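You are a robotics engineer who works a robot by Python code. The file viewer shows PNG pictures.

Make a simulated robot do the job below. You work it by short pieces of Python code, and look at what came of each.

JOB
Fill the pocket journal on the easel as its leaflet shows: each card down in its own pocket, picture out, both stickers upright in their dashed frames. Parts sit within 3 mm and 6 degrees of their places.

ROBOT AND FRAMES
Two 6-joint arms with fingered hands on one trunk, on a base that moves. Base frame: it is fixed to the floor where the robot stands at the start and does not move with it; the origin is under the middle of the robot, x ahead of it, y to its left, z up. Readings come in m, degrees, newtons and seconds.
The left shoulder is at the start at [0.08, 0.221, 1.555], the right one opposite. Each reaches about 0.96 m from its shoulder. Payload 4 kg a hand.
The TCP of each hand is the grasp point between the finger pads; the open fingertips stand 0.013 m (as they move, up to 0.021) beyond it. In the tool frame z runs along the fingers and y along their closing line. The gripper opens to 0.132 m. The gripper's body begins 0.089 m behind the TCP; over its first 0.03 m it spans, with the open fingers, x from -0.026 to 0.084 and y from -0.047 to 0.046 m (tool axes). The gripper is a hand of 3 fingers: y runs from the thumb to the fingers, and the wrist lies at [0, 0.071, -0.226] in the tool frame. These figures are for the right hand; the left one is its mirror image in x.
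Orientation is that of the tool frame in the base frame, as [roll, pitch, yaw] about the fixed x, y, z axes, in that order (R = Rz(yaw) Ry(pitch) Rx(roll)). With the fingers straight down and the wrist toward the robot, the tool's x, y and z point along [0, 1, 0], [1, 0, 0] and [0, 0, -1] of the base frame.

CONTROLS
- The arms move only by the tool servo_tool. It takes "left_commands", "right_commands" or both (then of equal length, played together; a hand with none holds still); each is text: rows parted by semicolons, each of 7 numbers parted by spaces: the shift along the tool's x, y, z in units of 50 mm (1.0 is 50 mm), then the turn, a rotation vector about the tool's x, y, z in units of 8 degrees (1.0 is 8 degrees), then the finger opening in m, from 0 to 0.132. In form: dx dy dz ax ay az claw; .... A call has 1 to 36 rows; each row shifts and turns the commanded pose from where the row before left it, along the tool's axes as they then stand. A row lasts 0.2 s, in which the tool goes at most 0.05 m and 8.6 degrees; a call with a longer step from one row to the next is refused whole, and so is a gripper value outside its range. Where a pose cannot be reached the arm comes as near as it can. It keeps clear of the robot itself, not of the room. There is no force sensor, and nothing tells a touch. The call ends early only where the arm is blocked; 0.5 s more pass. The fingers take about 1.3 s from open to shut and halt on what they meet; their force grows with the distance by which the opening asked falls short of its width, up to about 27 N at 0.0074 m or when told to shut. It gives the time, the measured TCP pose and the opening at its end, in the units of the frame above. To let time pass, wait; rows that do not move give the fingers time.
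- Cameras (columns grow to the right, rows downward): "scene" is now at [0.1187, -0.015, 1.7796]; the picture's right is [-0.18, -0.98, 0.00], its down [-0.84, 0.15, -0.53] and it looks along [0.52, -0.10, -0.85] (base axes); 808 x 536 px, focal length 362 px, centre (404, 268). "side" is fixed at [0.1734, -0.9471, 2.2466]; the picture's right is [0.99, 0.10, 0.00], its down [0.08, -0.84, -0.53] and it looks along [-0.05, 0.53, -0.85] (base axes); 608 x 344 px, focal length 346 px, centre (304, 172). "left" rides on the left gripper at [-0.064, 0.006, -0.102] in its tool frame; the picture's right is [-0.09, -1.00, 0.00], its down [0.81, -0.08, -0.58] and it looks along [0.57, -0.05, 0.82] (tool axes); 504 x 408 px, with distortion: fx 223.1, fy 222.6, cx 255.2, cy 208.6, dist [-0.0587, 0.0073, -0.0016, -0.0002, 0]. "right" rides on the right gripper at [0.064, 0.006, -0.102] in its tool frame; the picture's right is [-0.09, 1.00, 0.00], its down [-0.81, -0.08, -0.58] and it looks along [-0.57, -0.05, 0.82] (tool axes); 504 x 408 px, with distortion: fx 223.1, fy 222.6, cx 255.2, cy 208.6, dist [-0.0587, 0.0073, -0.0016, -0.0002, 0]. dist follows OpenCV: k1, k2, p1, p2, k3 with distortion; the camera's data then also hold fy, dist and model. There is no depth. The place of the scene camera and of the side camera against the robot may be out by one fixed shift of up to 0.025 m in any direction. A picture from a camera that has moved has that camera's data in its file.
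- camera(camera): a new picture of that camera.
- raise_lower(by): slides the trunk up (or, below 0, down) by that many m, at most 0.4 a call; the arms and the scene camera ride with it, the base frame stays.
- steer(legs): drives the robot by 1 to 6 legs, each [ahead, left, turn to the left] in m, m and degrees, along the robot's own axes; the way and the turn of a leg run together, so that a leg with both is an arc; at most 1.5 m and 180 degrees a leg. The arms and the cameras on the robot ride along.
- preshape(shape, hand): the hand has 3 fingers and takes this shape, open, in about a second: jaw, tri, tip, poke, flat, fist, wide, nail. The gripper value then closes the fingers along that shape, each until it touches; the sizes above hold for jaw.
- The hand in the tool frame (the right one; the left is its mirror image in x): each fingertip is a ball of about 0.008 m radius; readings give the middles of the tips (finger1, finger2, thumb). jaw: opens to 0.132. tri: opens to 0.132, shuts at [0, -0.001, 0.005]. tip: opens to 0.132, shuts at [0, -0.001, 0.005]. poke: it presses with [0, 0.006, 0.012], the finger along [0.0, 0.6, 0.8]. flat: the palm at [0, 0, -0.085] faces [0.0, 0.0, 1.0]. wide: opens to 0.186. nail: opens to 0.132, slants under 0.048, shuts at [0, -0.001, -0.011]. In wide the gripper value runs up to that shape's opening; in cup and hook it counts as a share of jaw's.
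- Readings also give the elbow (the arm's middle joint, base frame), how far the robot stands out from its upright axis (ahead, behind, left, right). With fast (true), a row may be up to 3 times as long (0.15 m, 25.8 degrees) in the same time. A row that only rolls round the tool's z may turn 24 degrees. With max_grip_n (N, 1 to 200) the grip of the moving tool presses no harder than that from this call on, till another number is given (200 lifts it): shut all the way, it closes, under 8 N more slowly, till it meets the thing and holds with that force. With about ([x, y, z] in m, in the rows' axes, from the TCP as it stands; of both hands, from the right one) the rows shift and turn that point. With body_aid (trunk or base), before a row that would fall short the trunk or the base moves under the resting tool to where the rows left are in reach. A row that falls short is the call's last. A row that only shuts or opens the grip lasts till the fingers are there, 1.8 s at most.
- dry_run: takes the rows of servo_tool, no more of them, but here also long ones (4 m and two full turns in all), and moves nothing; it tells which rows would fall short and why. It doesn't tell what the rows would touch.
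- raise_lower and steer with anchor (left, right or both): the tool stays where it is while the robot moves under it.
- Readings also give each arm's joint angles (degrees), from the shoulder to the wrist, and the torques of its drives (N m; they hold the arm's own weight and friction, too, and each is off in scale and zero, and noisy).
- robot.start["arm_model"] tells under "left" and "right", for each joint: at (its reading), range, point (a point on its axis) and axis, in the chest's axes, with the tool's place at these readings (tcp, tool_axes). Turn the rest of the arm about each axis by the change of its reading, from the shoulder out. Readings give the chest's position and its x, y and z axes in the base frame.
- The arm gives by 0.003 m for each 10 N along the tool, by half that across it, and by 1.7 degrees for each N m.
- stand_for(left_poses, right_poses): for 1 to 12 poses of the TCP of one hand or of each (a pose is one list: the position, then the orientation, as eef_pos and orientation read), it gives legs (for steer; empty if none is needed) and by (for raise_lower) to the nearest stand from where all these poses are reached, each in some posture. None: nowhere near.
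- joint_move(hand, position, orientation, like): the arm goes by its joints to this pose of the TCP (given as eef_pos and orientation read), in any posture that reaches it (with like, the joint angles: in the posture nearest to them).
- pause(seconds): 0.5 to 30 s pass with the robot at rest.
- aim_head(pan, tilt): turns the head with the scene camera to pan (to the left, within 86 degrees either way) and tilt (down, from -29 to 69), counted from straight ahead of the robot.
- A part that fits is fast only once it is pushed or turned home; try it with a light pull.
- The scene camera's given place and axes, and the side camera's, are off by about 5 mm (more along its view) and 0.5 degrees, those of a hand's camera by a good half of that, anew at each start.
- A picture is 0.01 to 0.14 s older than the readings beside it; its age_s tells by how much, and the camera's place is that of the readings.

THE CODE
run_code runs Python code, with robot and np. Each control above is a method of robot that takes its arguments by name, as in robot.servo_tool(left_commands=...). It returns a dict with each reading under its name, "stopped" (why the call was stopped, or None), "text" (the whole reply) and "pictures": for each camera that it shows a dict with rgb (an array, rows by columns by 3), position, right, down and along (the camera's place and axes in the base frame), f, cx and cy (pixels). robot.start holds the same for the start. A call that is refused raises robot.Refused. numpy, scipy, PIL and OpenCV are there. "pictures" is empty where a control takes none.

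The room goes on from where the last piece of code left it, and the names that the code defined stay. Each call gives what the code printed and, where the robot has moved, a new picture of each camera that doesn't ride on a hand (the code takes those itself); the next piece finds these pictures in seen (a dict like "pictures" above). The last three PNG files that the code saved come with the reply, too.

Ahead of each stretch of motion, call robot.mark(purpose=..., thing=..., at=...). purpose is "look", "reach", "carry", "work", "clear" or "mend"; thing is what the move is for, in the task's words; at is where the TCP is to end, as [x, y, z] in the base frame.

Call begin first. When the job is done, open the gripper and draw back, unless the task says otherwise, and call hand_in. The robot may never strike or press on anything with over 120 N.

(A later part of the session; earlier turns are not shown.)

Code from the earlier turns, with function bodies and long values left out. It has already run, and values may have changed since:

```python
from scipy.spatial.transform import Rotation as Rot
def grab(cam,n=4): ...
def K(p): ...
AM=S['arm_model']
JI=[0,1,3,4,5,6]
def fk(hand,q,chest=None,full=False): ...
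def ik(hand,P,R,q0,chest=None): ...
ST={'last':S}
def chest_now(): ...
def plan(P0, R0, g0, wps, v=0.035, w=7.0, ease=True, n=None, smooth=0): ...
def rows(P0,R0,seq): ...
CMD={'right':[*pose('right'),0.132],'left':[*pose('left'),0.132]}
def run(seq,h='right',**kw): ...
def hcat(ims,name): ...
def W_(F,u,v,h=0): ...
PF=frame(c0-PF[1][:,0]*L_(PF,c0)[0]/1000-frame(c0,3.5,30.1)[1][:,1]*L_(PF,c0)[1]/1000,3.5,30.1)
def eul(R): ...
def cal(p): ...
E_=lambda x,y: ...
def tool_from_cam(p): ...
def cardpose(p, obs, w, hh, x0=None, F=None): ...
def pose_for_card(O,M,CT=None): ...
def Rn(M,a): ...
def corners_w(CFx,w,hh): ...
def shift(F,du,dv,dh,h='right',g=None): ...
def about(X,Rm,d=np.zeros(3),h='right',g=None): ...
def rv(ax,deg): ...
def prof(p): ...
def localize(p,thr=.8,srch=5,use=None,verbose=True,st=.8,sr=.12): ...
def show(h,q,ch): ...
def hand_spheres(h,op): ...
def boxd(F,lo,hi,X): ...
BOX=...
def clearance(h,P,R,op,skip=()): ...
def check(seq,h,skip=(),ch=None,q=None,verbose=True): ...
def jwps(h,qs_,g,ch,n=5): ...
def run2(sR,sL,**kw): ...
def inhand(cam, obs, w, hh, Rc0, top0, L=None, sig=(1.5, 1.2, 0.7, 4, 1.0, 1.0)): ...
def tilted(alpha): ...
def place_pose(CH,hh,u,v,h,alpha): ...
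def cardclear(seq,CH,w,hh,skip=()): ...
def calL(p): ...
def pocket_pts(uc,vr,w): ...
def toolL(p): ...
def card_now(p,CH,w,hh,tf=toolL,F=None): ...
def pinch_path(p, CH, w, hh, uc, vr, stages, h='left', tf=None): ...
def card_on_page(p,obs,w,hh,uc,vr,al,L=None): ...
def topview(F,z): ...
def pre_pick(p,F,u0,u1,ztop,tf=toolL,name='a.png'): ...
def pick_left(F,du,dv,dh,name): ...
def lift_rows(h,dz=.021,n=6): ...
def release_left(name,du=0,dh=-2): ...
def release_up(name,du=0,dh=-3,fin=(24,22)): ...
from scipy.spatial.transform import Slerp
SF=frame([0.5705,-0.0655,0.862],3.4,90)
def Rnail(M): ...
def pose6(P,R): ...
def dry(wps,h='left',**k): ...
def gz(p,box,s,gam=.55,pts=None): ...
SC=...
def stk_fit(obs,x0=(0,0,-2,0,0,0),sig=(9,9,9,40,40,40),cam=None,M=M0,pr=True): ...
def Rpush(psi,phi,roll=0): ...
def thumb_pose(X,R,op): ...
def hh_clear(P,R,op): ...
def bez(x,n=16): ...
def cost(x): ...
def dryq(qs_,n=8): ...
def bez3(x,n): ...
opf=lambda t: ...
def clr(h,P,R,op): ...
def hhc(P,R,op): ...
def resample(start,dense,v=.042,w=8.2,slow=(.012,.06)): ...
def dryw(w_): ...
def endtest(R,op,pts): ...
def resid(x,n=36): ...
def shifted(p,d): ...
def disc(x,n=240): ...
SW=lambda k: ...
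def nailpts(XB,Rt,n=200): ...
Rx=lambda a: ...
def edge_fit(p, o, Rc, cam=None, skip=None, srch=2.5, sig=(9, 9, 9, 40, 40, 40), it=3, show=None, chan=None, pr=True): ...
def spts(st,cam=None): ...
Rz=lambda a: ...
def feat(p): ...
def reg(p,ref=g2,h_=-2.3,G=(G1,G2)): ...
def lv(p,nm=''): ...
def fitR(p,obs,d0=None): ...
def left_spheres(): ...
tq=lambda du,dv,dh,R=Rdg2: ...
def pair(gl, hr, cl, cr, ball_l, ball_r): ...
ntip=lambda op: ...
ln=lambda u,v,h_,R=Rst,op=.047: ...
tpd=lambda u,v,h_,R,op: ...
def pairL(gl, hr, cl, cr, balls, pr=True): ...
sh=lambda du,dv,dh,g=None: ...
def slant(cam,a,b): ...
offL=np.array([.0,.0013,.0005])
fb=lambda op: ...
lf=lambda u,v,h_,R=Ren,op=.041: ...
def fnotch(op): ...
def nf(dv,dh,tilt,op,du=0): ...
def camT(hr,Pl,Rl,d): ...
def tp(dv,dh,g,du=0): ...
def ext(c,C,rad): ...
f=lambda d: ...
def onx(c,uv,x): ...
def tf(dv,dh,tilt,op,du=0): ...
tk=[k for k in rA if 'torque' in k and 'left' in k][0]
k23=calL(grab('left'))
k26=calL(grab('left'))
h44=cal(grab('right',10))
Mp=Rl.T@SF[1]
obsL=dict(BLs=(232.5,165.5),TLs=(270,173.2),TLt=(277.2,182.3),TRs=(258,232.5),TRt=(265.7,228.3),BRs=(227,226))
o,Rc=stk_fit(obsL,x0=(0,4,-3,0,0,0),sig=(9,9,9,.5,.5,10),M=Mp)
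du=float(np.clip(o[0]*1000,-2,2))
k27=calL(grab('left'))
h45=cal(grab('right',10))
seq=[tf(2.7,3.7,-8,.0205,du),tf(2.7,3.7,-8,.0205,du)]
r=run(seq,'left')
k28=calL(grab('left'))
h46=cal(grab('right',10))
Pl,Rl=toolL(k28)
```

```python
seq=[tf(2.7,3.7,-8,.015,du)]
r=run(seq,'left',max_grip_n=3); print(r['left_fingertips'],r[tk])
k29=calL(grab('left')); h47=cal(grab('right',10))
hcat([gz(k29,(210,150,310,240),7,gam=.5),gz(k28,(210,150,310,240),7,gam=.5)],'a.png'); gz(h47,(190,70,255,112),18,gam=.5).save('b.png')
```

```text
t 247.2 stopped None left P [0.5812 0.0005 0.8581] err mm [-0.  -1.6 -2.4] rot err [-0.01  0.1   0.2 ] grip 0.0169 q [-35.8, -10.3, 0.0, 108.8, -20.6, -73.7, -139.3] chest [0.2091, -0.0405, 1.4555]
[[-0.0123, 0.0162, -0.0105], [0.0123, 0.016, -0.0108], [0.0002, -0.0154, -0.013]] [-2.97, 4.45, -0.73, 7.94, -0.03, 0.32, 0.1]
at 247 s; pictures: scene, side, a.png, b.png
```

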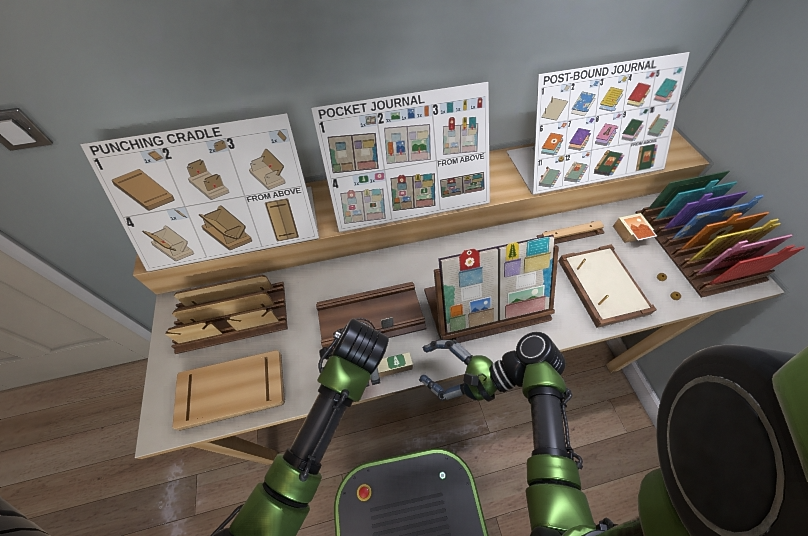

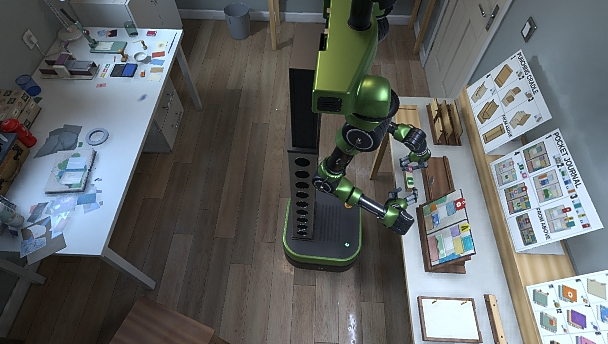

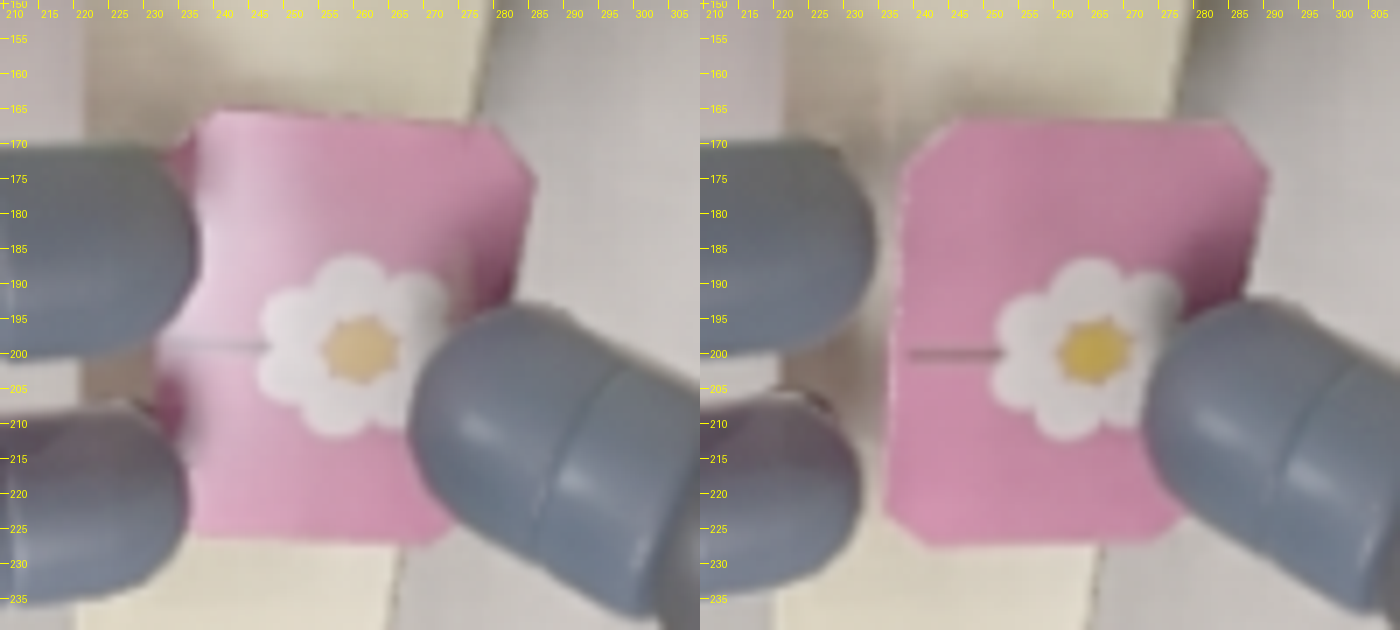

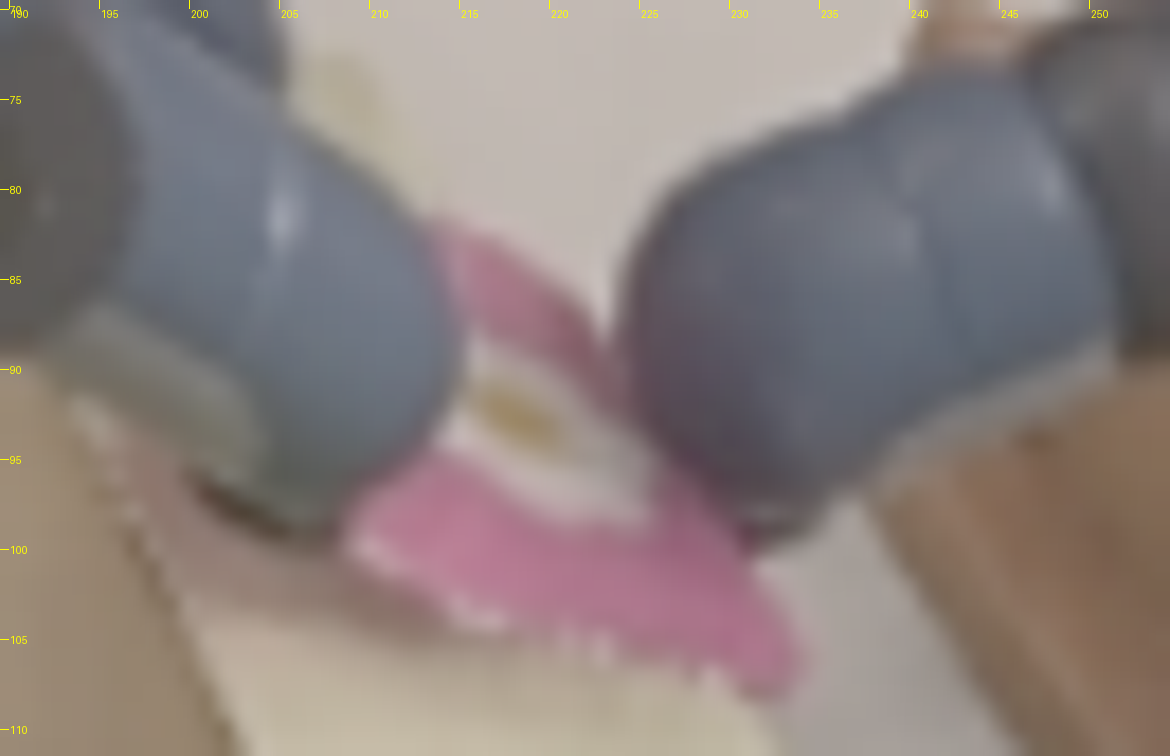

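```python
seq=[tf(2.7,4.7,-8,.015,du),tf(2.2,6.2,-8,.015,du),tf(1.2,8.2,-8,.015,du),tf(0,10.5,-8,.015,du),tf(-.5,11.7,-8,.015,du)]
robot.mark(purpose='carry',thing='pink flower sticker',at=[float(x) for x in seq[-1][0]])
r=run(seq,'left'); print(r['left_fingertips'],r[tk])
k30=calL(grab('left')); h48=cal(grab('right',10))
hcat([gz(k30,(210,150,310,240),7,gam=.5),gz(k29,(210,150,310,240),7,gam=.5)],'a.png'); gz(h48,(185,60,255,112),16,gam=.5).save('b.png')
```

```text
t 248.5 stopped None left P [0.5787 0.0006 0.8659] err mm [ 0.6 -1.3 -2.6] rot err [-0.01  0.1   0.2 ] grip 0.0168 q [-36.0, -10.7, 0.0, 110.5, -20.5, -75.0, -139.7] chest [0.209, -0.0405, 1.4555]
[[-0.0123, 0.0162, -0.0105], [0.0123, 0.016, -0.0108], [0.0001, -0.0174, -0.012]] [-2.47, 3.88, -0.74, 8.23, 0.03, 0.31, 0.07]
at 249 s; pictures: scene, side, a.png, b.png
```

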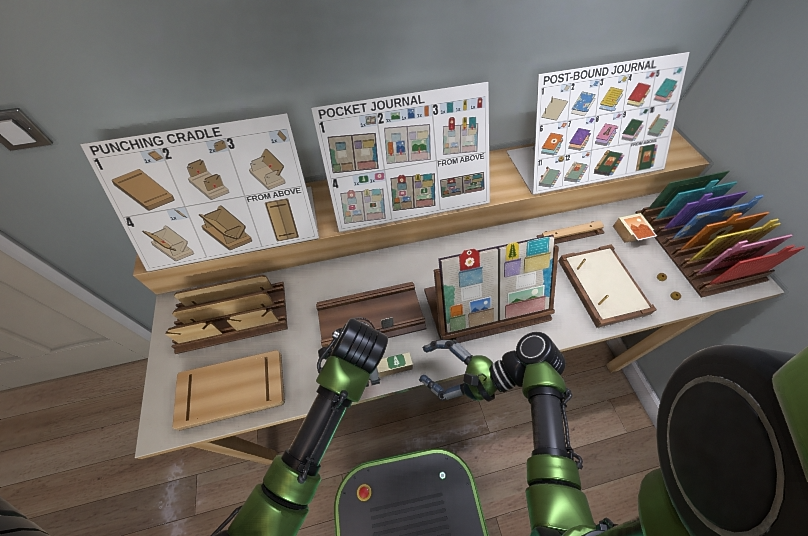

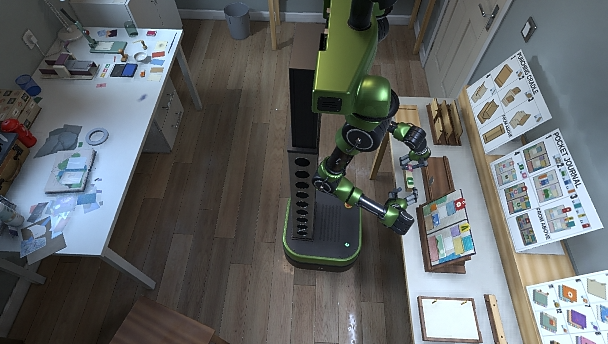

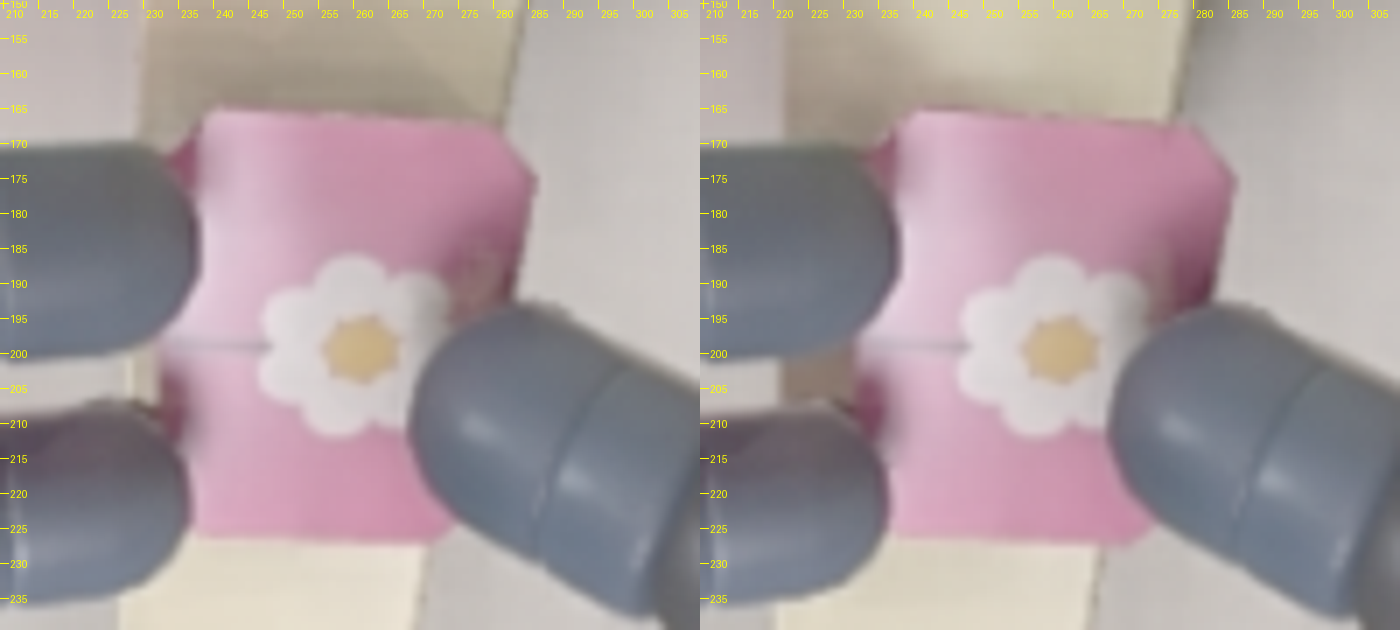

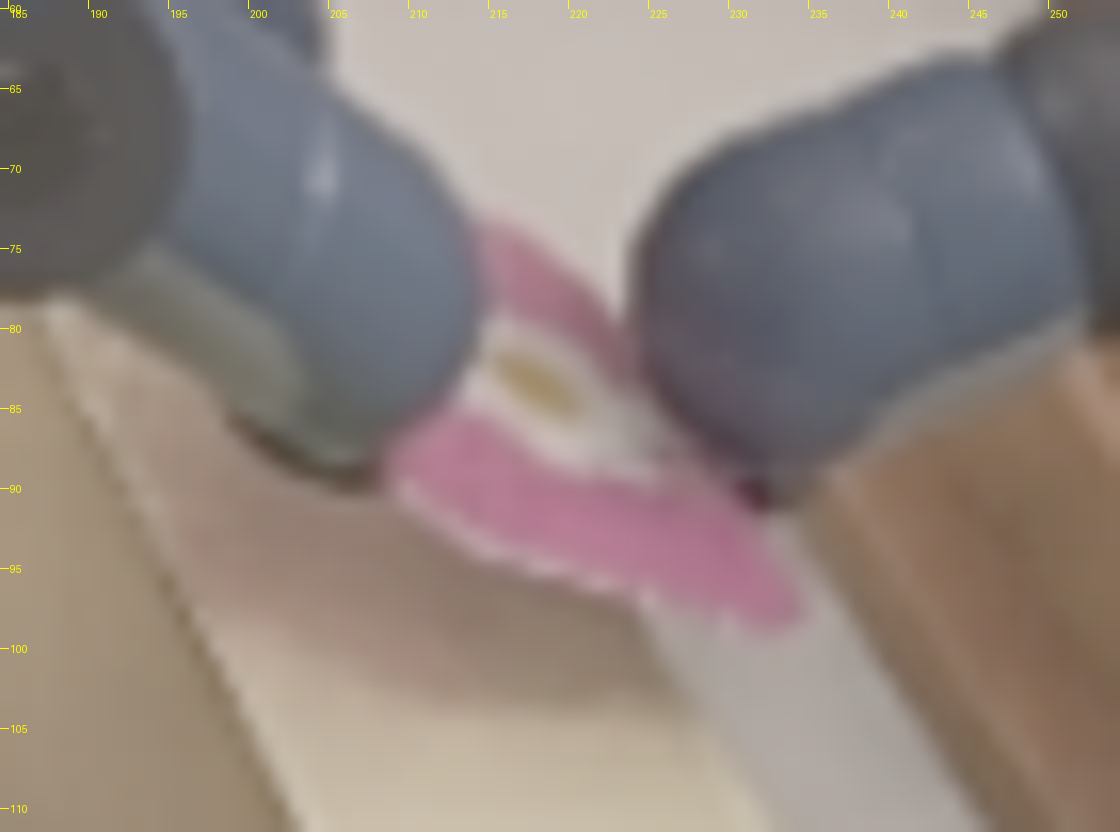

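```python
print(BOX); print(AM['right']['range'],AM['left']['range'])
obsL=dict(BLb=(232.7,172.3),BLs=(239.5,165),TLs=(280,167),TLt=(286.7,175.2),TRs=(270.5,227.6))
gz(k30,(222,158,296,234),13,gam=.5,pts=np.array(list(obsL.values()))).save('a.png')
print(PF, CMD['right'], ST['last']['right_joint angles'])
```

```text
{'page': ((array([ 0.6337, -0.3289,  0.8638]), array([[ 0.061 ,  0.5006, -0.8635],
       [-0.9981,  0.0306, -0.0528],
       [ 0.    ,  0.8652,  0.5015]])), (-149, -25, -22), (149, 166, 0)), 'jtop': ((array([ 0.6337, -0.3289,  0.8638]), array([[ 0.061 ,  0.5006, -0.8635],
       [-0.9981,  0.0306, -0.0528],
       [ 0.    ,  0.8652,  0.5015]])), (-135, 0, -12), (135, 195, 0)), 'ledge': ((array([ 0.6337, -0.3289,  0.8638]), array([[ 0.061 ,  0.5006, -0.8635],
       [-0.9981,  0.0306, -0.0528],
       [ 0.    ,  0.8652,  0.5015]])), (-149, -20, -22), (149, -4, 16)), 'lowpk': ((array([ 0.6337, -0.3289,  0.8638]), array([[ 0.061 ,  0.5006, -0.8635],
       [-0.9981,  0.0306, -0.0528],
       [ 0.    ,  0.8652,  0.5015]])), (-128, 0, 0), (120, 45, 6.5)), 'uppk': ((array([ 0.6337, -0.3289,  0.8638]), array([[ 0.061 ,  0.5006, -0.8635],
       [-0.9981,  0.0306, -0.0528],
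       [ 0.    ,  0.8652,  0.5015]])), (-96, 119, 0), (124, 162, 4)), 'uplip': ((array([ 0.6337, -0.3289,  0.8638]), array([[ 0.061 ,  0.5006, -0.8635],
       [-0.9981,  0.0306, -0.0528],
       [ 0.    ,  0.8652,  0.5015]])), (-96, 159, 0), (124, 162, 6.5)), 'table': ((array([0.7712, 0.    , 0.    ]), array([[ 0.0593,  0.    , -0.9982],
       [-0.9982,  0.    , -0.0593],
       [ 0.    ,  1.    ,  0.    ]])), (-480, 780, -230), (1100, 821, 262)), 'shelf': ((array([0.7712, 0.    , 0.    ]), array([[ 0.0593,  0.    , -0.9982],
       [-0.9982,  0.    , -0.0593],
       [ 0.    ,  1.    ,  0.    ]])), (-480, 780, -260), (1100, 922, -110)), 'leaflet': ((array([0.9297, 0.0264, 0.9243]), array([[ 0.0593,  0.4663, -0.8827],
       [-0.9982,  0.0277, -0.0524],
       [ 0.    ,  0.8842,  0.4671]])), (-600, 0, -10), (900, 330, 0)), 'cradle': ((array([0.7712, 0.    , 0.    ]), array([[ 0.0593,  0.    , -0.9982],
       [-0.9982,  0.    , -0.0593],
       [ 0.    ,  1.    ,  0.    ]])), (-430, 820, -90), (-185, 925, 55)), 'block': ((array([ 0.5705, -0.0655,  0.862 ]), array([[ 0.0593,  0.9982, -0.    ],
       [-0.9982,  0.0593, -0.    ],
       [ 0.    ,  0.    ,  1.    ]])), (-104, -4.6, -42), (34, 25, -2)), 'grey': ((array([0.6712, 0.    , 0.    ]), array([[ 0.0593,  0.    , -0.9982],
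       [-0.9982,  0.    , -0.0593],
       [ 0.    ,  1.    ,  0.    ]])), (45, 830, -1), (76, 895, 1)), 'greenIn': ((array([ 0.6337, -0.3289,  0.8638]), array([[ 0.061 ,  0.5006, -0.8635],
       [-0.9981,  0.0306, -0.0528],
       [ 0.    ,  0.8652,  0.5015]])), (19, 40, 0), (114, 75, 1.5)), 'blueIn': ((array([ 0.6337, -0.3289,  0.8638]), array([[ 0.061 ,  0.5006, -0.8635],
       [-0.9981,  0.0306, -0.0528],
       [ 0.    ,  0.8652,  0.5015]])), (-74, 40, 0), (-20, 77, 1.5)), 'orangeIn': ((array([ 0.6337, -0.3289,  0.8638]), array([[ 0.061 ,  0.5006, -0.8635],
       [-0.9981,  0.0306, -0.0528],
       [ 0.    ,  0.8652,  0.5015]])), (-122, 40, 0), (-91, 75, 1.5)), 'tealIn': ((array([ 0.6337, -0.3289,  0.8638]), array([[ 0.061 ,  0.5006, -0.8635],
       [-0.9981,  0.0306, -0.0528],
       [ 0.    ,  0.8652,  0.5015]])), (63, 156, 0), (117, 200, 1.5)), 'yellowIn': ((array([ 0.6337, -0.3289,  0.8638]), array([[ 0.061 ,  0.5006, -0.8635],
       [-0.9981,  0.0306, -0.0528],
       [ 0.    ,  0.8652,  0.5015]])), (14, 156, 0), (46, 203, 1.5)), 'redIn': ((array([ 0.6337, -0.3289,  0.8638]), array([[ 0.061 ,  0.5006, -0.8635],
       [-0.9981,  0.0306, -0.0528],
       [ 0.    ,  0.8652,  0.5015]])), (-93, 156, 0), (-46, 209, 1.5)), 'easelbase': ((array([ 0.6337, -0.3289,  0.821 ]), array([[ 0.061 ,  0.9981, -0.    ],
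       [-0.9981,  0.061 , -0.    ],
       [ 0.    ,  0.    ,  1.    ]])), (-155, -35, 0), (155, 130, 35)), 'rightkit': ((array([ 0.6337, -0.3289,  0.821 ]), array([[ 0.061 ,  0.9981, -0.    ],
       [-0.9981,  0.061 , -0.    ],
       [ 0.    ,  0.    ,  1.    ]])), (160, -60, 0), (700, 300, 130))}
[[-107.0, 107.0], [-66.0, 124.0], [0.0, 0.0], [2.0, 147.0], [-164.0, 164.0], [-115.0, 115.0], [-172.0, 172.0]] [[-107.0, 107.0], [-66.0, 124.0], [0.0, 0.0], [2.0, 147.0], [-164.0, 164.0], [-115.0, 115.0], [-172.0, 172.0]]
(array([ 0.6337, -0.3289,  0.8638]), array([[ 0.061 ,  0.5006, -0.8635],
       [-0.9981,  0.0306, -0.0528],
       [ 0.    ,  0.8652,  0.5015]])) [array([ 0.5543, -0.1305,  0.8837]), array([[-0.2932,  0.8142,  0.5011],
       [ 0.4777, -0.3293,  0.8145],
       [ 0.8282,  0.4782, -0.2924]]), 0.05] [20.6, -21.3, 0.0, 99.5, 50.4, -107.7, -39.2]
at 249 s; pictures: a.png
```

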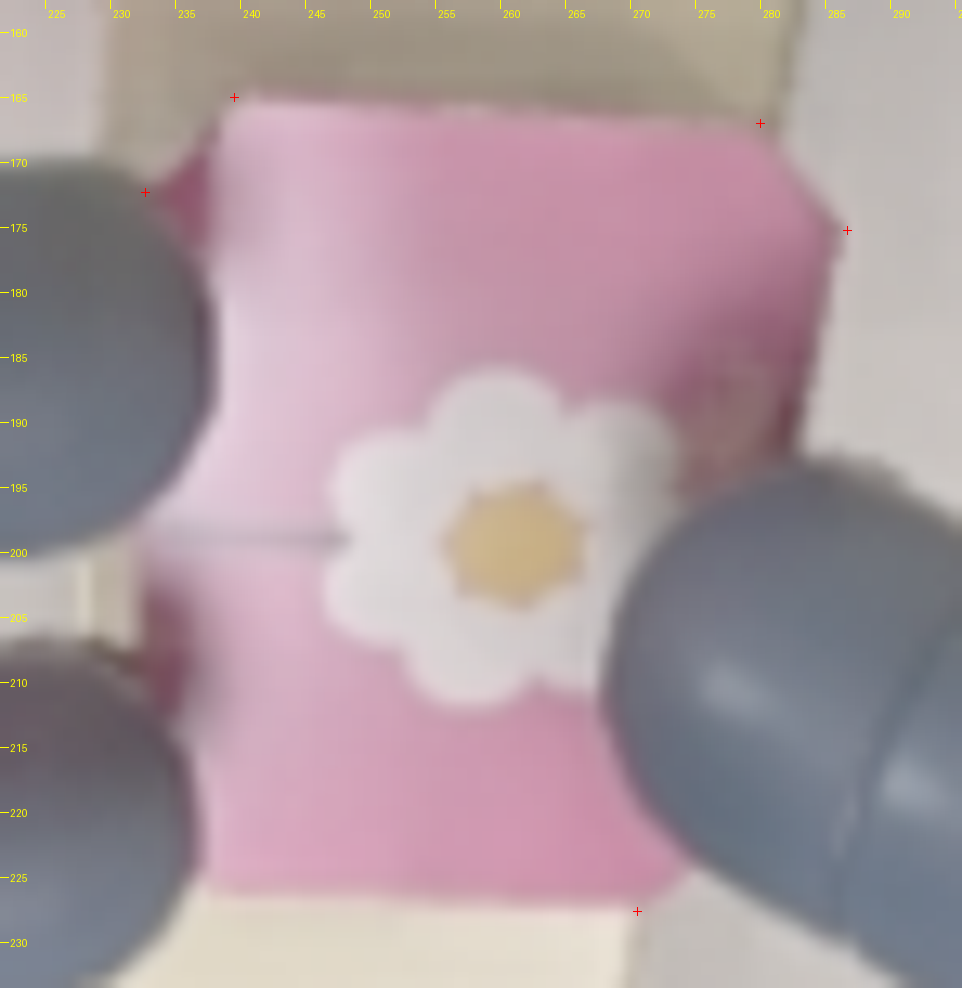

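```python
obsL=dict(BLb=(232.7,172.3),BLs=(239.5,164.8),TLs=(279.5,167),TLt=(286.3,175.2),TRs=(270.3,227.2))
oS,RS=stk_fit(obsL,x0=(0,-2,-3,0,0,0),sig=(9,9,9,3,1.5,10))
for k,c in SC.items(): print(k,(1000*oS+RS@np.array([*c,0])).round(1))
U,V,N=PF[1].T
def Rpoke(a,az,roll):
    # tool z leans a deg from the page normal, the hand lying toward azimuth az (0 = right, 90 = up the page)
    a,az=np.radians([a,az]); s=U*np.cos(az)+V*np.sin(az); z=-N*np.cos(a)-s*np.sin(a); y=np.cross(s,N)
    return np.array([np.cross(y,z),y,z]).T@Rot.from_euler('z',roll,degrees=True).as_matrix()
ch=chest_now(); qR=np.array(ST['last']['right_joint angles'])
pk=np.array([0,.0006,.0048])
for u0 in (-67.8,66.2):
  for a,az in ((35,0),(45,0),(45,-20),(55,0),(45,20)):
    for roll in (-90,-45,0,45,90,135,180,-135):
        R_=Rpoke(a,az,roll); P_=W_(PF,u0+14,100.8,9.5)-R_@pk
        q,e=ik('right',P_,R_,qR,ch)
        if e>1: q,e=ik('right',P_,R_,[0,0,0,90,0,0,0],ch)
        c=clearance('right',P_-R_[:,2]*.004,R_,0.0)
        if e<1: print(u0,a,az,roll,q.round(),c)
```

```text
pose [-0.16 -1.34 -3.86 -2.7  -0.18 -0.57] sd [0.4 0.1 0.7 1.2 0.7 0.3] res [-0.4 -0.7  0.3  0.6  0.4  0.7 -0.5 -0.6  0.2  0.1]
BLs [-20.1   9.1  -4.4]
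BLb [-16.3  12.8  -4.6]
BRb [16.3 12.5 -4.5]
BRs [19.9  8.7 -4.3]
TRs [ 19.7 -11.8  -3.3]
TRt [ 16.  -15.5  -3.1]
TLt [-16.6 -15.2  -3.3]
TLs [-20.3 -11.4  -3.4]
-67.8 35 0 -45 [  40.  -10.    0.   92.  101. -101.   59.] (-3.3, 'page', 8)
-67.8 35 0 0 [ 38. -18.   0.  98. 108. -72.  92.] (-2.3, 'page', 8)
-67.8 35 0 45 [ 33. -24.   0. 108. -87.  40. -42.] (0.5, 'page', 0)
-67.8 35 0 90 [  27.  -25.    0.  116.   35.  -39. -134.] (-1.1, 'page', 0)
-67.8 35 0 135 [ 26. -19.   0. 118.  20. -73. -87.] (0.1, 'uppk', 4)
-67.8 35 0 180 [  30.  -11.    0.  112.   30. -103.  -54.] (-2.3, 'page', 4)
-67.8 45 0 -45 [  40.   -4.    0.   83.  104. -109.   62.] (-13.2, 'rightkit', 16)
-67.8 45 0 0 [ 40. -12.   0.  90. 109. -82.  97.] (-4.3, 'page', 8)
-67.8 45 0 45 [ 37. -19.   0. 102. -88.  53. -37.] (-0.9, 'jtop', 0)
-67.8 45 0 90 [  33.  -20.    0.  112.   48.  -51. -146.] (-2.9, 'page', 0)
-67.8 45 0 135 [ 31. -14.   0. 113.  29. -80. -97.] (-0.9, 'jtop', 0)
-67.8 45 0 180 [  32.   -6.    0.  105.   34. -109.  -62.] (-4.3, 'page', 4)
-67.8 45 -20 -45 [  40.   -7.    0.   76.  118. -103.   61.] (-5.5, 'jtop', 8)
-67.8 45 -20 0 [ 38. -15.   0.  85. 124. -73.  97.] (-4.3, 'page', 8)
-67.8 45 -20 45 [ 36. -22.   0.  98. -76.  44. -33.] (-0.9, 'jtop', 0)
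-67.8 45 -20 90 [  34.  -22.    0.  107.   55.  -47. -135.] (-2.9, 'page', 0)
-67.8 45 -20 135 [ 35. -16.   0. 108.  41. -79. -90.] (-0.9, 'jtop', 0)
-67.8 45 -20 180 [  37.   -8.    0.   99.   49. -106.  -56.] (-4.3, 'page', 4)
-67.8 55 0 0 [ 40.  -5.   0.  82. 110. -90. 101.] (-6.2, 'page', 8)
-67.8 55 0 45 [ 39. -13.   0.  95. -87.  64. -33.] (-3.3, 'uppk', 1)
-67.8 55 0 90 [  36.  -14.    0.  105.   56.  -62. -153.] (-5.5, 'page', 1)
-67.8 55 0 135 [  33.   -8.    0.  106.   35.  -87. -106.] (-2.3, 'jtop', 0)
-67.8 55 0 180 [  33.   -0.    0.   97.   36. -114.  -70.] (-6.2, 'page', 4)
-67.8 45 20 -45 [  36.   -1.    0.   90.   90. -115.   61.] (-5.5, 'jtop', 8)
-67.8 45 20 0 [ 38.  -9.   0.  97.  95. -89.  96.] (-4.3, 'page', 8)
-67.8 45 20 45 [ 35. -16.   0. 107.  81. -61. 138.] (-0.9, 'jtop', 0)
-67.8 45 20 90 [  29.  -18.    0.  116.   41.  -54. -157.] (-2.9, 'page', 0)
-67.8 45 20 135 [  25.  -13.    0.  118.   16.  -80. -105.] (-1.1, 'uppk', 4)
-67.8 45 20 180 [  25.   -4.    0.  111.   18. -110.  -69.] (-4.3, 'page', 4)
66.2 35 0 -45 [  54.    6.    0.   74.   99. -114.   60.] (-3.3, 'page', 8)
66.2 35 0 0 [ 55.  -2.   0.  83. 104. -87.  97.] (-2.3, 'page', 8)
66.2 35 0 45 [ 53. -10.   0.  96. -92.  60. -37.] (-25.7, 'rightkit', 17)
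66.2 35 0 90 [  49.  -11.    0.  106.   49.  -56. -153.] (-1.1, 'page', 0)
66.2 35 0 135 [  46.   -6.    0.  107.   27.  -82. -104.] (0.1, 'uppk', 4)
66.2 35 0 180 [  46.    2.    0.   99.   29. -111.  -69.] (-2.3, 'page', 4)
66.2 45 0 0 [ 54.   4.   0.  74. 106. -95. 101.] (-4.3, 'page', 8)
66.2 45 0 45 [ 54.  -3.   0.  89. -91.  70. -35.] (-35.1, 'rightkit', 17)
66.2 45 0 90 [  51.   -5.    0.   99.   55.  -66. -158.] (-14.1, 'rightkit', 17)
66.2 45 0 135 [  48.    0.    0.   99.   33.  -89. -112.] (-8.3, 'rightkit', 3)
66.2 45 0 180 [  46.    8.    0.   90.   31. -115.  -77.] (-4.3, 'page', 4)
66.2 45 -20 0 [ 55.   0.   0.  70. 117. -87. 105.] (-41.3, 'rightkit', 17)
66.2 45 -20 45 [ 55.  -7.   0.  86. -84.  62. -26.] (-28.1, 'rightkit', 17)
66.2 45 -20 90 [  53.   -7.    0.   95.   59.  -64. -145.] (-18.2, 'rightkit', 12)
66.2 45 -20 135 [  51.   -1.    0.   93.   42.  -90. -101.] (-25.8, 'rightkit', 12)
66.2 55 0 0 [  53.   12.    0.   62.  107. -103.  103.] (-14.8, 'rightkit', 17)
66.2 55 0 45 [ 54.   3.   0.  79. -89.  79. -33.] (-45.3, 'rightkit', 17)
66.2 55 0 90 [  52.    1.    0.   90.   59.  -75. -162.] (-27.4, 'rightkit', 17)
66.2 55 0 135 [  48.    6.    0.   90.   37.  -94. -118.] (-15.6, 'rightkit', 3)
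66.2 45 20 0 [  52.    7.    0.   79.   94. -103.   96.] (-4.3, 'page', 8)
66.2 45 20 45 [ 52.  -1.   0.  93.  82. -77. 137.] (-0.9, 'jtop', 0)
66.2 45 20 90 [  48.   -4.    0.  103.   50.  -68. -170.] (-5.0, 'rightkit', 17)
66.2 45 20 135 [  43.   -0.    0.  105.   23.  -86. -122.] (-1.1, 'uppk', 4)
66.2 45 20 180 [  41.    8.    0.   98.   16. -113.  -86.] (-4.3, 'page', 4)
at 249 s; pictures: none, as the robot has not moved
```

```python
def poke_spheres():
    S_=[((0,.0006,.0048),.009),((0,-.008,-.007),.0092),((0,-.016,-.018),.01),((0,-.026,-.034),.0105),((0,-.035,-.05),.011),((0,-.036,-.075),.012)]
    for s in(-1,1): S_+=[((s*.014,.056,-.06),.013),((s*.014,.035,-.048),.012),((s*.014,.04,-.08),.013)]
    S_+=[((0,-.018,-.112),.03),((0,.018,-.112),.03),((0,0,-.14),.042),((0,.035,-.183),.045),((0,.071,-.226),.06),((.068,.006,-.106),.02),((.04,.006,-.115),.012)]
    return np.array([s[0] for s in S_]),np.array([s[1] for s in S_])
def lsph(P,R,g):
    c=CMD['left']; CMD['left']=[P,R,g]; o_=left_spheres(); CMD['left']=c; return o_
def arm_sph(h,q,ch):
    _,_,pts=fk(h,q,ch,True); out=[]
    for a,b in ((pts[1],pts[3]),(pts[3],pts[5])):
        for t in np.linspace(0,1,7): out.append(a+(b-a)*t)
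    return np.array(out),np.full(len(out),.052)
def mind(A,B):
    D=np.linalg.norm(A[0][:,None]-B[0][None],axis=2)-A[1][:,None]-B[1][None]; i=np.unravel_index(D.argmin(),D.shape); return round(D.min()*1000,1),int(i[0]),int(i[1])
def boxc(X,rad,skip=()):
    best=(1e9,)
    for k,b in BOX.items():
        if k in skip: continue
        d=boxd(*b,X)-rad*1000
        if d.min()<best[0]: best=(round(float(d.min()),1),k,int(d.argmin()))
    return best
RL=Rnail(PF[1]); PL=W_(PF,-67.8,97.8,2)-RL@oS
qL,e=ik('left',PL,RL,[-70,18,0,59,-103,-76,-74],ch); print(qL.round(),e)
LS=lsph(PL,RL,.017); LA=arm_sph('left',qL,ch)
c,rad=poke_spheres(); res=[]
for a in (30,35,40,45,50,55):
  for az in (-15,0,15,30):
    for roll in (-45,-20,0,20,100,120,135,150,165,180):
        R_=Rpoke(a,az,roll); P_=W_(PF,-67.8+15,101,11)-R_@pk; X=P_+c@R_.T
        h0=mind((X[:5],rad[:5]),LS); h1=mind((X[5:],rad[5:]),LS); b=boxc(X[2:],rad[2:])
        if h0[0]<0 or h1[0]<6 or b[0]<4: continue
        q,e=ik('right',P_,R_,qR,ch)
        if e>1: continue
        RA=arm_sph('right',q,ch)
        print(a,az,roll,q.round(),h0,h1,b,'arms',mind(RA,LS)[0],mind(RA,LA)[0])
```

```text
[ -70.   19.    0.   58. -104.  -77.  -74.] 9.034324284348089e-13
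35 0 -20 [ 40. -14.   0.  94. 107. -86.  77.] (np.float64(1.8), 0, 0) (np.float64(12.4), 7, 19) (19.0, 'uppk', 0) arms -9.1 -0.9
35 15 -20 [ 39. -12.   0.  99.  96. -92.  76.] (np.float64(1.8), 0, 0) (np.float64(12.1), 7, 19) (18.9, 'uppk', 0) arms -4.1 4.2
35 15 0 [ 38. -16.   0. 101.  98. -79.  90.] (np.float64(1.8), 0, 0) (np.float64(13.5), 2, 16) (15.7, 'uppk', 0) arms -6.5 1.7
35 30 -20 [ 36. -10.   0. 103.  86. -97.  74.] (np.float64(0.0), 4, 3) (np.float64(7.3), 0, 3) (18.9, 'uppk', 0) arms 1.2 9.4
35 30 0 [ 36. -14.   0. 106.  88. -84.  88.] (np.float64(1.8), 0, 0) (np.float64(13.2), 7, 17) (15.7, 'uppk', 0) arms 2.1 10.4
35 30 20 [ 35. -17.   0. 109.  87. -70. 104.] (np.float64(1.8), 0, 0) (np.float64(12.3), 1, 16) (12.4, 'uppk', 0) arms -2.2 6.0
40 -15 -45 [  40.   -9.    0.   83.  113. -100.   61.] (np.float64(1.8), 0, 0) (np.float64(14.1), 7, 19) (10.7, 'lowpk', 7) arms -13.6 -5.3
40 0 -45 [  40.   -7.    0.   88.  102. -105.   61.] (np.float64(1.8), 0, 0) (np.float64(10.5), 0, 17) (5.9, 'rightkit', 14) arms -6.7 1.5
40 0 -20 [ 40. -11.   0.  91. 107. -91.  80.] (np.float64(1.8), 0, 0) (np.float64(18.1), 2, 15) (18.2, 'uppk', 0) arms -9.9 -1.6
40 0 0 [ 40. -15.   0.  94. 108. -77.  95.] (np.float64(1.8), 0, 0) (np.float64(9.1), 2, 16) (14.5, 'uppk', 0) arms -11.0 -2.8
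40 15 -45 [  38.   -5.    0.   93.   92. -110.   60.] (np.float64(1.8), 0, 0) (np.float64(6.3), 0, 17) (16.1, 'jtop', 7) arms 1.0 9.3
40 15 -20 [ 39.  -9.   0.  95.  97. -96.  79.] (np.float64(1.8), 0, 0) (np.float64(21.0), 0, 17) (18.1, 'uppk', 0) arms -4.3 4.0
40 15 0 [ 39. -13.   0.  98.  98. -83.  94.] (np.float64(1.8), 0, 0) (np.float64(18.2), 2, 16) (14.5, 'uppk', 0) arms -4.3 4.0
40 15 20 [ 38. -16.   0. 103.  95. -70. 110.] (np.float64(1.8), 0, 0) (np.float64(6.9), 1, 16) (10.8, 'uppk', 0) arms -6.8 1.4
40 30 -20 [  36.   -7.    0.  100.   87. -101.   77.] (np.float64(1.8), 0, 0) (np.float64(13.1), 0, 3) (18.1, 'uppk', 0) arms 3.1 11.3
40 30 0 [ 36. -11.   0. 103.  88. -88.  92.] (np.float64(1.8), 0, 0) (np.float64(21.8), 7, 17) (14.5, 'uppk', 0) arms 0.5 8.7
40 30 20 [ 36. -14.   0. 107.  86. -75. 108.] (np.float64(1.8), 0, 0) (np.float64(17.8), 2, 18) (10.8, 'uppk', 0) arms 3.4 11.5
45 -15 -45 [  40.   -6.    0.   78.  114. -105.   62.] (np.float64(1.8), 0, 0) (np.float64(18.3), 2, 15) (4.1, 'lowpk', 7) arms -12.2 -3.9
45 -15 -20 [ 40. -11.   0.  82. 120. -90.  81.] (np.float64(1.8), 0, 0) (np.float64(7.5), 2, 15) (14.6, 'lowpk', 7) arms -14.8 -6.4
45 0 -20 [ 40.  -8.   0.  86. 108. -95.  82.] (np.float64(1.8), 0, 0) (np.float64(20.7), 2, 15) (10.4, 'rightkit', 14) arms -9.6 -1.4
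45 0 0 [ 40. -12.   0.  91. 109. -82.  98.] (np.float64(1.8), 0, 0) (np.float64(13.6), 2, 16) (13.2, 'uppk', 0) arms -10.0 -1.7
45 15 -45 [  38.   -2.    0.   89.   93. -114.   62.] (np.float64(1.8), 0, 0) (np.float64(13.5), 0, 17) (9.1, 'page', 7) arms -1.6 6.7
45 15 -20 [  39.   -6.    0.   91.   98. -100.   81.] (np.float64(1.8), 0, 0) (np.float64(27.8), 0, 17) (15.7, 'rightkit', 14) arms -1.2 7.0
45 15 0 [ 39. -10.   0.  95.  98. -87.  97.] (np.float64(1.8), 0, 0) (np.float64(22.9), 2, 16) (13.1, 'uppk', 0) arms -5.1 3.2
45 15 20 [ 39. -13.   0. 100.  95. -74. 114.] (np.float64(1.8), 0, 0) (np.float64(12.7), 1, 16) (9.1, 'uppk', 0) arms -3.2 5.1
45 30 -20 [  36.   -4.    0.   97.   88. -104.   80.] (np.float64(1.8), 0, 0) (np.float64(18.9), 0, 3) (17.1, 'uppk', 0) arms 2.5 10.7
45 30 0 [ 36.  -8.   0. 100.  89. -92.  95.] (np.float64(1.8), 0, 0) (np.float64(25.7), 0, 2) (13.1, 'uppk', 0) arms 2.0 10.1
45 30 20 [ 36. -11.   0. 104.  86. -79. 111.] (np.float64(1.8), 0, 0) (np.float64(22.1), 2, 18) (9.1, 'uppk', 0) arms 1.2 9.4
50 -15 -20 [ 40.  -7.   0.  77. 121. -94.  83.] (np.float64(1.8), 0, 0) (np.float64(9.6), 2, 15) (8.6, 'lowpk', 7) arms -14.9 -6.6
50 -15 0 [ 40. -11.   0.  82. 120. -81.  99.] (np.float64(1.8), 0, 0) (np.float64(7.6), 2, 15) (8.6, 'greenIn', 15) arms -14.6 -6.2
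50 0 0 [ 40.  -9.   0.  86. 109. -86. 100.] (np.float64(1.8), 0, 0) (np.float64(18.2), 2, 16) (10.1, 'page', 15) arms -10.5 -2.2
50 0 20 [ 40. -12.   0.  92. 105. -73. 118.] (np.float64(1.8), 0, 0) (np.float64(7.0), 1, 16) (7.5, 'uppk', 0) arms -9.1 -0.7
50 15 0 [ 39.  -6.   0.  91.  99. -91.  99.] (np.float64(1.8), 0, 0) (np.float64(27.6), 2, 16) (6.1, 'uppk', 15) arms -2.6 5.6
50 15 20 [ 39. -10.   0.  97.  95. -79. 116.] (np.float64(1.8), 0, 0) (np.float64(18.6), 1, 16) (7.3, 'uppk', 0) arms -4.6 3.7
50 30 -20 [  35.   -1.    0.   93.   89. -108.   83.] (np.float64(1.8), 0, 0) (np.float64(24.8), 0, 3) (10.4, 'yellowIn', 15) arms 1.1 9.2
50 30 20 [ 36.  -8.   0. 101.  85. -83. 115.] (np.float64(1.8), 0, 0) (np.float64(26.7), 2, 18) (7.3, 'uppk', 0) arms 2.0 10.2
55 -15 135 [  37.  -10.    0.  101.   45.  -85. -101.] (np.float64(0.4), 1, 11) (np.float64(9.0), 4, 17) (4.3, 'blueIn', 0) arms -0.6 7.6
55 0 150 [ 33.  -6.   0. 104.  34. -97. -93.] (np.float64(1.8), 0, 0) (np.float64(13.7), 12, 19) (7.3, 'jtop', 0) arms 7.6 15.9
55 0 165 [  33.   -3.    0.  101.   34. -106.  -82.] (np.float64(1.8), 1, 11) (np.float64(6.1), 12, 19) (10.6, 'jtop', 0) arms 4.2 12.4
55 15 150 [ 28.  -5.   0. 109.  23. -98. -98.] (np.float64(1.8), 0, 0) (np.float64(10.6), 4, 3) (7.3, 'jtop', 0) arms 8.8 17.0
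55 15 165 [  28.   -2.    0.  106.   23. -107.  -86.] (np.float64(1.8), 0, 0) (np.float64(7.4), 12, 19) (10.6, 'jtop', 0) arms 6.2 14.4
55 30 165 [  22.   -1.    0.  110.   11. -108.  -92.] (np.float64(1.8), 0, 0) (np.float64(7.6), 5, 2) (10.6, 'jtop', 0) arms 7.8 15.9
at 249 s; pictures: none, as the robot has not moved
```

```python
from scipy.optimize import minimize
def rsph(P,R,g=.05):
    c,rad=hand_spheres('right',g); return P+c@R.T,rad
Xt=W_(PF,-67.8,97.8,3); camo=np.array([.064,.006,-.102]); cax=np.array([-.57,-.05,.82])
LSall=(np.vstack([LS[0],LA[0]]),np.r_[LS[1],LA[1]])
PL2=PL+N*.05; qL2,_=ik('left',PL2,RL,qL,ch); l2=lsph(PL2,RL,.017); a2=arm_sph('left',qL2,ch)
LSall=(np.vstack([LSall[0],l2[0],a2[0]]),np.r_[LSall[1],l2[1],a2[1]])
def cost(x,pr=False):
    q=np.zeros(7); q[JI]=x; P_,R_=fk('right',q,ch); C=P_+R_@camo; d=Xt-C; L=np.linalg.norm(d); d/=L
    off=np.degrees(np.arccos(d@R_@cax)); el=np.degrees(np.arcsin(-d@N)); az=np.degrees(np.arcsin(d@V))
    H=rsph(P_,R_); A=arm_sph('right',q,ch); All=(np.vstack([H[0],A[0]]),np.r_[H[1],A[1]])
    c1=mind(All,LSall)[0]; c2=boxc(*All)[0]
    pen=lambda t:max(0,t)**2
    if pr: print(q.round(),P_.round(3),'dist',round(L,3),'off',round(off),'el',round(el),'az',round(az),c1,boxc(*All))
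    return L*400+.05*pen(off-28)+.05*pen(el-25)+.02*pen(abs(az)-15)+.05*pen(45-c1)+.05*pen(35-c2)+.004*np.sum((x-qR[JI])**2)+pen(-15-x[1])+pen(abs(x[4])-108)
best=None
for x0 in ([50,-5,95,45,-95,-60],[45,0,100,30,-100,-40],[55,5,85,60,-100,-40]):
    s=minimize(cost,x0,method='Powell',options=dict(maxiter=15,xtol=.3,ftol=1e-3)); print(round(s.fun,1)); cost(s.x,True)
    if best is None or s.fun<best.fun: best=s
```

```text
435.2
[ 50.  -5.   0.  95.  45. -95. -60.] [ 0.691 -0.412  0.944] dist 0.177 off 61 el 39 az 5 -12.3 (-15.6, 'page', 0)
236.5
[  60.    0.    0.  100.   51. -108. -101.] [ 0.624 -0.422  1.034] dist 0.275 off 39 el 45 az 4 5.8 (32.9, 'rightkit', 2)
179.4
[  55.   19.    0.   78.   50. -109. -126.] [ 0.666 -0.468  1.039] dist 0.315 off 38 el 26 az -1 36.3 (31.1, 'page', 0)
at 249 s; pictures: none, as the robot has not moved
```

```python
qP=np.array([56,21,0,77,50,-107,-124.]); cost(qP[JI],True)
# align the sticker (not the tool) with the page
RLs=np.array([U,V,N]).T@RS.T
print('tilt vs Rnail',np.degrees(Rot.from_matrix(RL.T@RLs).as_rotvec()).round(2))
def pg(u,v,h_,R_,g=.015): return (W_(PF,u,v,h_)-R_@oS+offL,R_,g)
Pr,Rr,gr=CMD['right']
qM=np.array([40,-8,0,104,45,-103,-70.])
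Pm,Rm=fk('right',qM,ch); print(Pm, boxc(*rsph(Pm,Rm)))
w1=(Pr+np.array([-.012,-.025,.03]),Rr,gr); q1,_=ik('right',w1[0],w1[1],qR,ch); print(q1.round())
wR=[w1]+jwps('right',[q1,qM,qP],gr,ch,4)
nR=20; sR=plan(Pr,Rr,gr,wR,v=.03,w=7,n=nR,smooth=2)
Pl0,Rl0,gl=CMD['left']; pre=pg(-67.8,97.8,35,RL)
sl=Slerp([0,1],Rot.from_matrix([Rl0,RL]))
wL=[(Pl0+np.array([-.003,-.004,.035]),sl(.05).as_matrix(),gl),(np.array([.585,-.09,.96]),sl(.4).as_matrix(),gl),(np.array([.615,-.2,.975]),sl(.82).as_matrix(),gl),pre]
nL=28; sL=plan(Pl0,Rl0,gl,wL,v=.02,w=4.5,n=nL,smooth=4); sR=sR+[sR[-1]]*(nL-nR)
QR=check(sR,'right'); QL=check(sL,'left',skip=('block',))
mm=[]
for a_,b_,qa,qb in zip(sR,sL,QR,QL):
    H=rsph(*a_); A=arm_sph('right',qa,ch); l2=lsph(*b_); a2=arm_sph('left',qb,ch)
    mm.append(mind((np.vstack([H[0],A[0]]),np.r_[H[1],A[1]]),(np.vstack([l2[0],a2[0]]),np.r_[l2[1],a2[1]]))[0])
print(np.round(mm)); print([clearance('right',*a_)[0] for a_ in sR[:nR]])
print(robot.dry_run(right_commands=rows(Pr,Rr,sR),left_commands=rows(Pl0,Rl0,sL))['text'][:600])
```

```text
[  56.   21.    0.   77.   50. -107. -124.] [ 0.679 -0.492  1.048] dist 0.332 off 44 el 25 az -3 49.1 (31.6, 'page', 0)
tilt vs Rnail [2.7  0.18 0.57]
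[ 0.6696 -0.3013  0.9816] (7.3, 'jtop', 0)
[  27.  -23.    0.  105.   49. -115.  -40.]
right 28 rows; clearance (-2.4, 'uppk', 0, 'row', 13) ik err 0.0 q min [  21.  -22.   77.   45. -114. -124.] max [  56.   21.  105.   50. -103.  -39.]
left 28 rows; clearance (15.0, 'uppk', 0, 'row', 27) ik err 0.0 q min [ -74.  -11.   65. -102.  -79. -140.] max [-36.  16. 118. -20. -75. -79.]
[ 94. 100. 108. 118. 131. 142. 155. 169. 174. 154. 135. 119. 107.  99.  95.  95.  95.  95.  93.  90.  80.  72.  66.  63.  61.  60.  59.  58.]
[35.5, 41.5, 44.0, 47.1, 38.5, 33.9, 28.1, 20.0, 14.5, 11.8, 6.8, 2.7, -0.6, -2.4, 0.8, 5.7, 14.5, 20.8, 26.9, 31.6]
every row is in reach
left fingertips at the last pose, as now bent (base frame): [[0.632, -0.249, 0.954], [0.634, -0.273, 0.954], [0.649, -0.26, 0.983]]
right fingertips at the last pose, as now bent (base frame): [[0.66, -0.48, 1.073], [0.681, -0.487, 1.082], [0.693, -0.498, 1.016]]
at 249 s; pictures: scene, side
```

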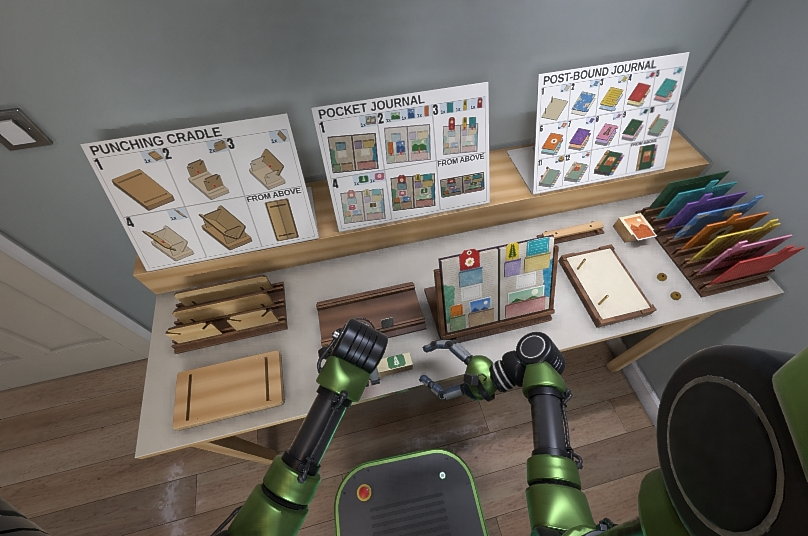

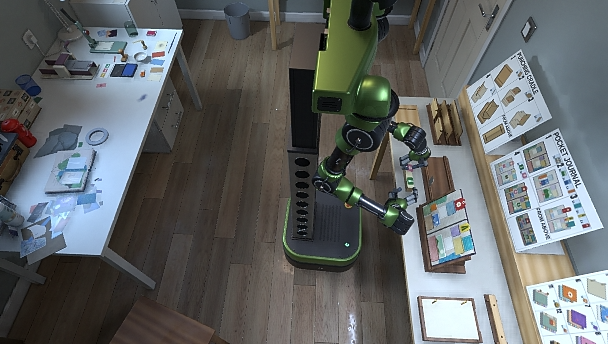

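```python
best=None
for j1 in (44,50,56):
  for j2 in (-16,-10,-4):
    for j4 in (104,112,120):
      for j6 in (-100,-108):
        qM=np.array([j1,j2,0,j4,48,j6,-65.]); w_=jwps('right',[qR,qM,qP],gr,ch,7)
        cmin=min(clearance('right',*a_)[0] for a_ in w_[:-1]); L=sum(np.linalg.norm(a_[0]-b_[0]) for a_,b_ in zip(w_[:-1],w_[1:]))
        sc=min(cmin,30)-L*100
        if best is None or sc>best[0]: best=(sc,qM,cmin,L)
print(best); qM=best[1]
P0f,R0f=fk('right',qR,ch); dP=Pr-P0f
wR=[(a_[0]+dP*max(0,1-(i+1)/5),a_[1],gr) for i,a_ in enumerate(jwps('right',[qR,qM,qP],gr,ch,6))]
sR=plan(Pr,Rr,gr,wR,v=.03,w=7,n=nR,smooth=3); sR=sR+[sR[-1]]*(nL-nR)
QR=check(sR,'right'); mm=[]
for a_,b_,qa,qb in zip(sR,sL,QR,QL):
    H=rsph(*a_); A=arm_sph('right',qa,ch); l2=lsph(*b_); a2=arm_sph('left',qb,ch)
    mm.append(mind((np.vstack([H[0],A[0]]),np.r_[H[1],A[1]]),(np.vstack([l2[0],a2[0]]),np.r_[l2[1],a2[1]]))[0])
print(np.round(mm)); print([clearance('right',*a_)[0] for a_ in sR[:nR]]); print([clearance('left',*a_)[:2] for a_ in sL[::3]])
print(robot.dry_run(right_commands=rows(Pr,Rr,sR),left_commands=rows(Pl0,Rl0,sL))['text'][:300])
```

```text
(np.float64(-14.039557998522561), array([  56.,  -16.,    0.,  120.,   48., -108.,  -65.]), 25.6, np.float64(0.3963955799852256))
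right 28 rows; clearance (26.8, 'rightkit', 2, 'row', 14) ik err 0.0 q min [  21.  -21.   77.   48. -108. -124.] max [  56.   21.  118.   50. -106.  -39.]
[ 95. 102. 114. 131. 149. 168. 187. 192. 170. 150. 131. 115. 104.  97.  93.  92.  93.  93.  92.  90.  80.  72.  66.  63.  61.  60.  59.  58.]
[32.9, 33.1, 31.2, 27.8, 33.6, 40.1, 44.0, 54.1, 64.4, 70.0, 69.1, 63.5, 49.0, 39.9, 26.8, 26.8, 30.5, 28.5, 29.6, 31.6]
[(-3.1, 'block'), (16.5, 'block'), (44.8, 'block'), (66.3, 'block'), (81.6, 'block'), (64.5, 'page'), (49.1, 'page'), (38.9, 'uppk'), (21.7, 'uppk'), (15.0, 'uppk')]
every row is in reach
left fingertips at the last pose, as now bent (base frame): [[0.632, -0.249, 0.954], [0.634, -0.273, 0.954], [0.649, -0.26, 0.983]]
right fingertips at the last pose, as now bent (base frame): [[0.66, -0.48, 1.073], [0.681, -0.487, 1.082], [0.693, -0.498, 1.016]]
at 249 s; pictures: scene, side
```

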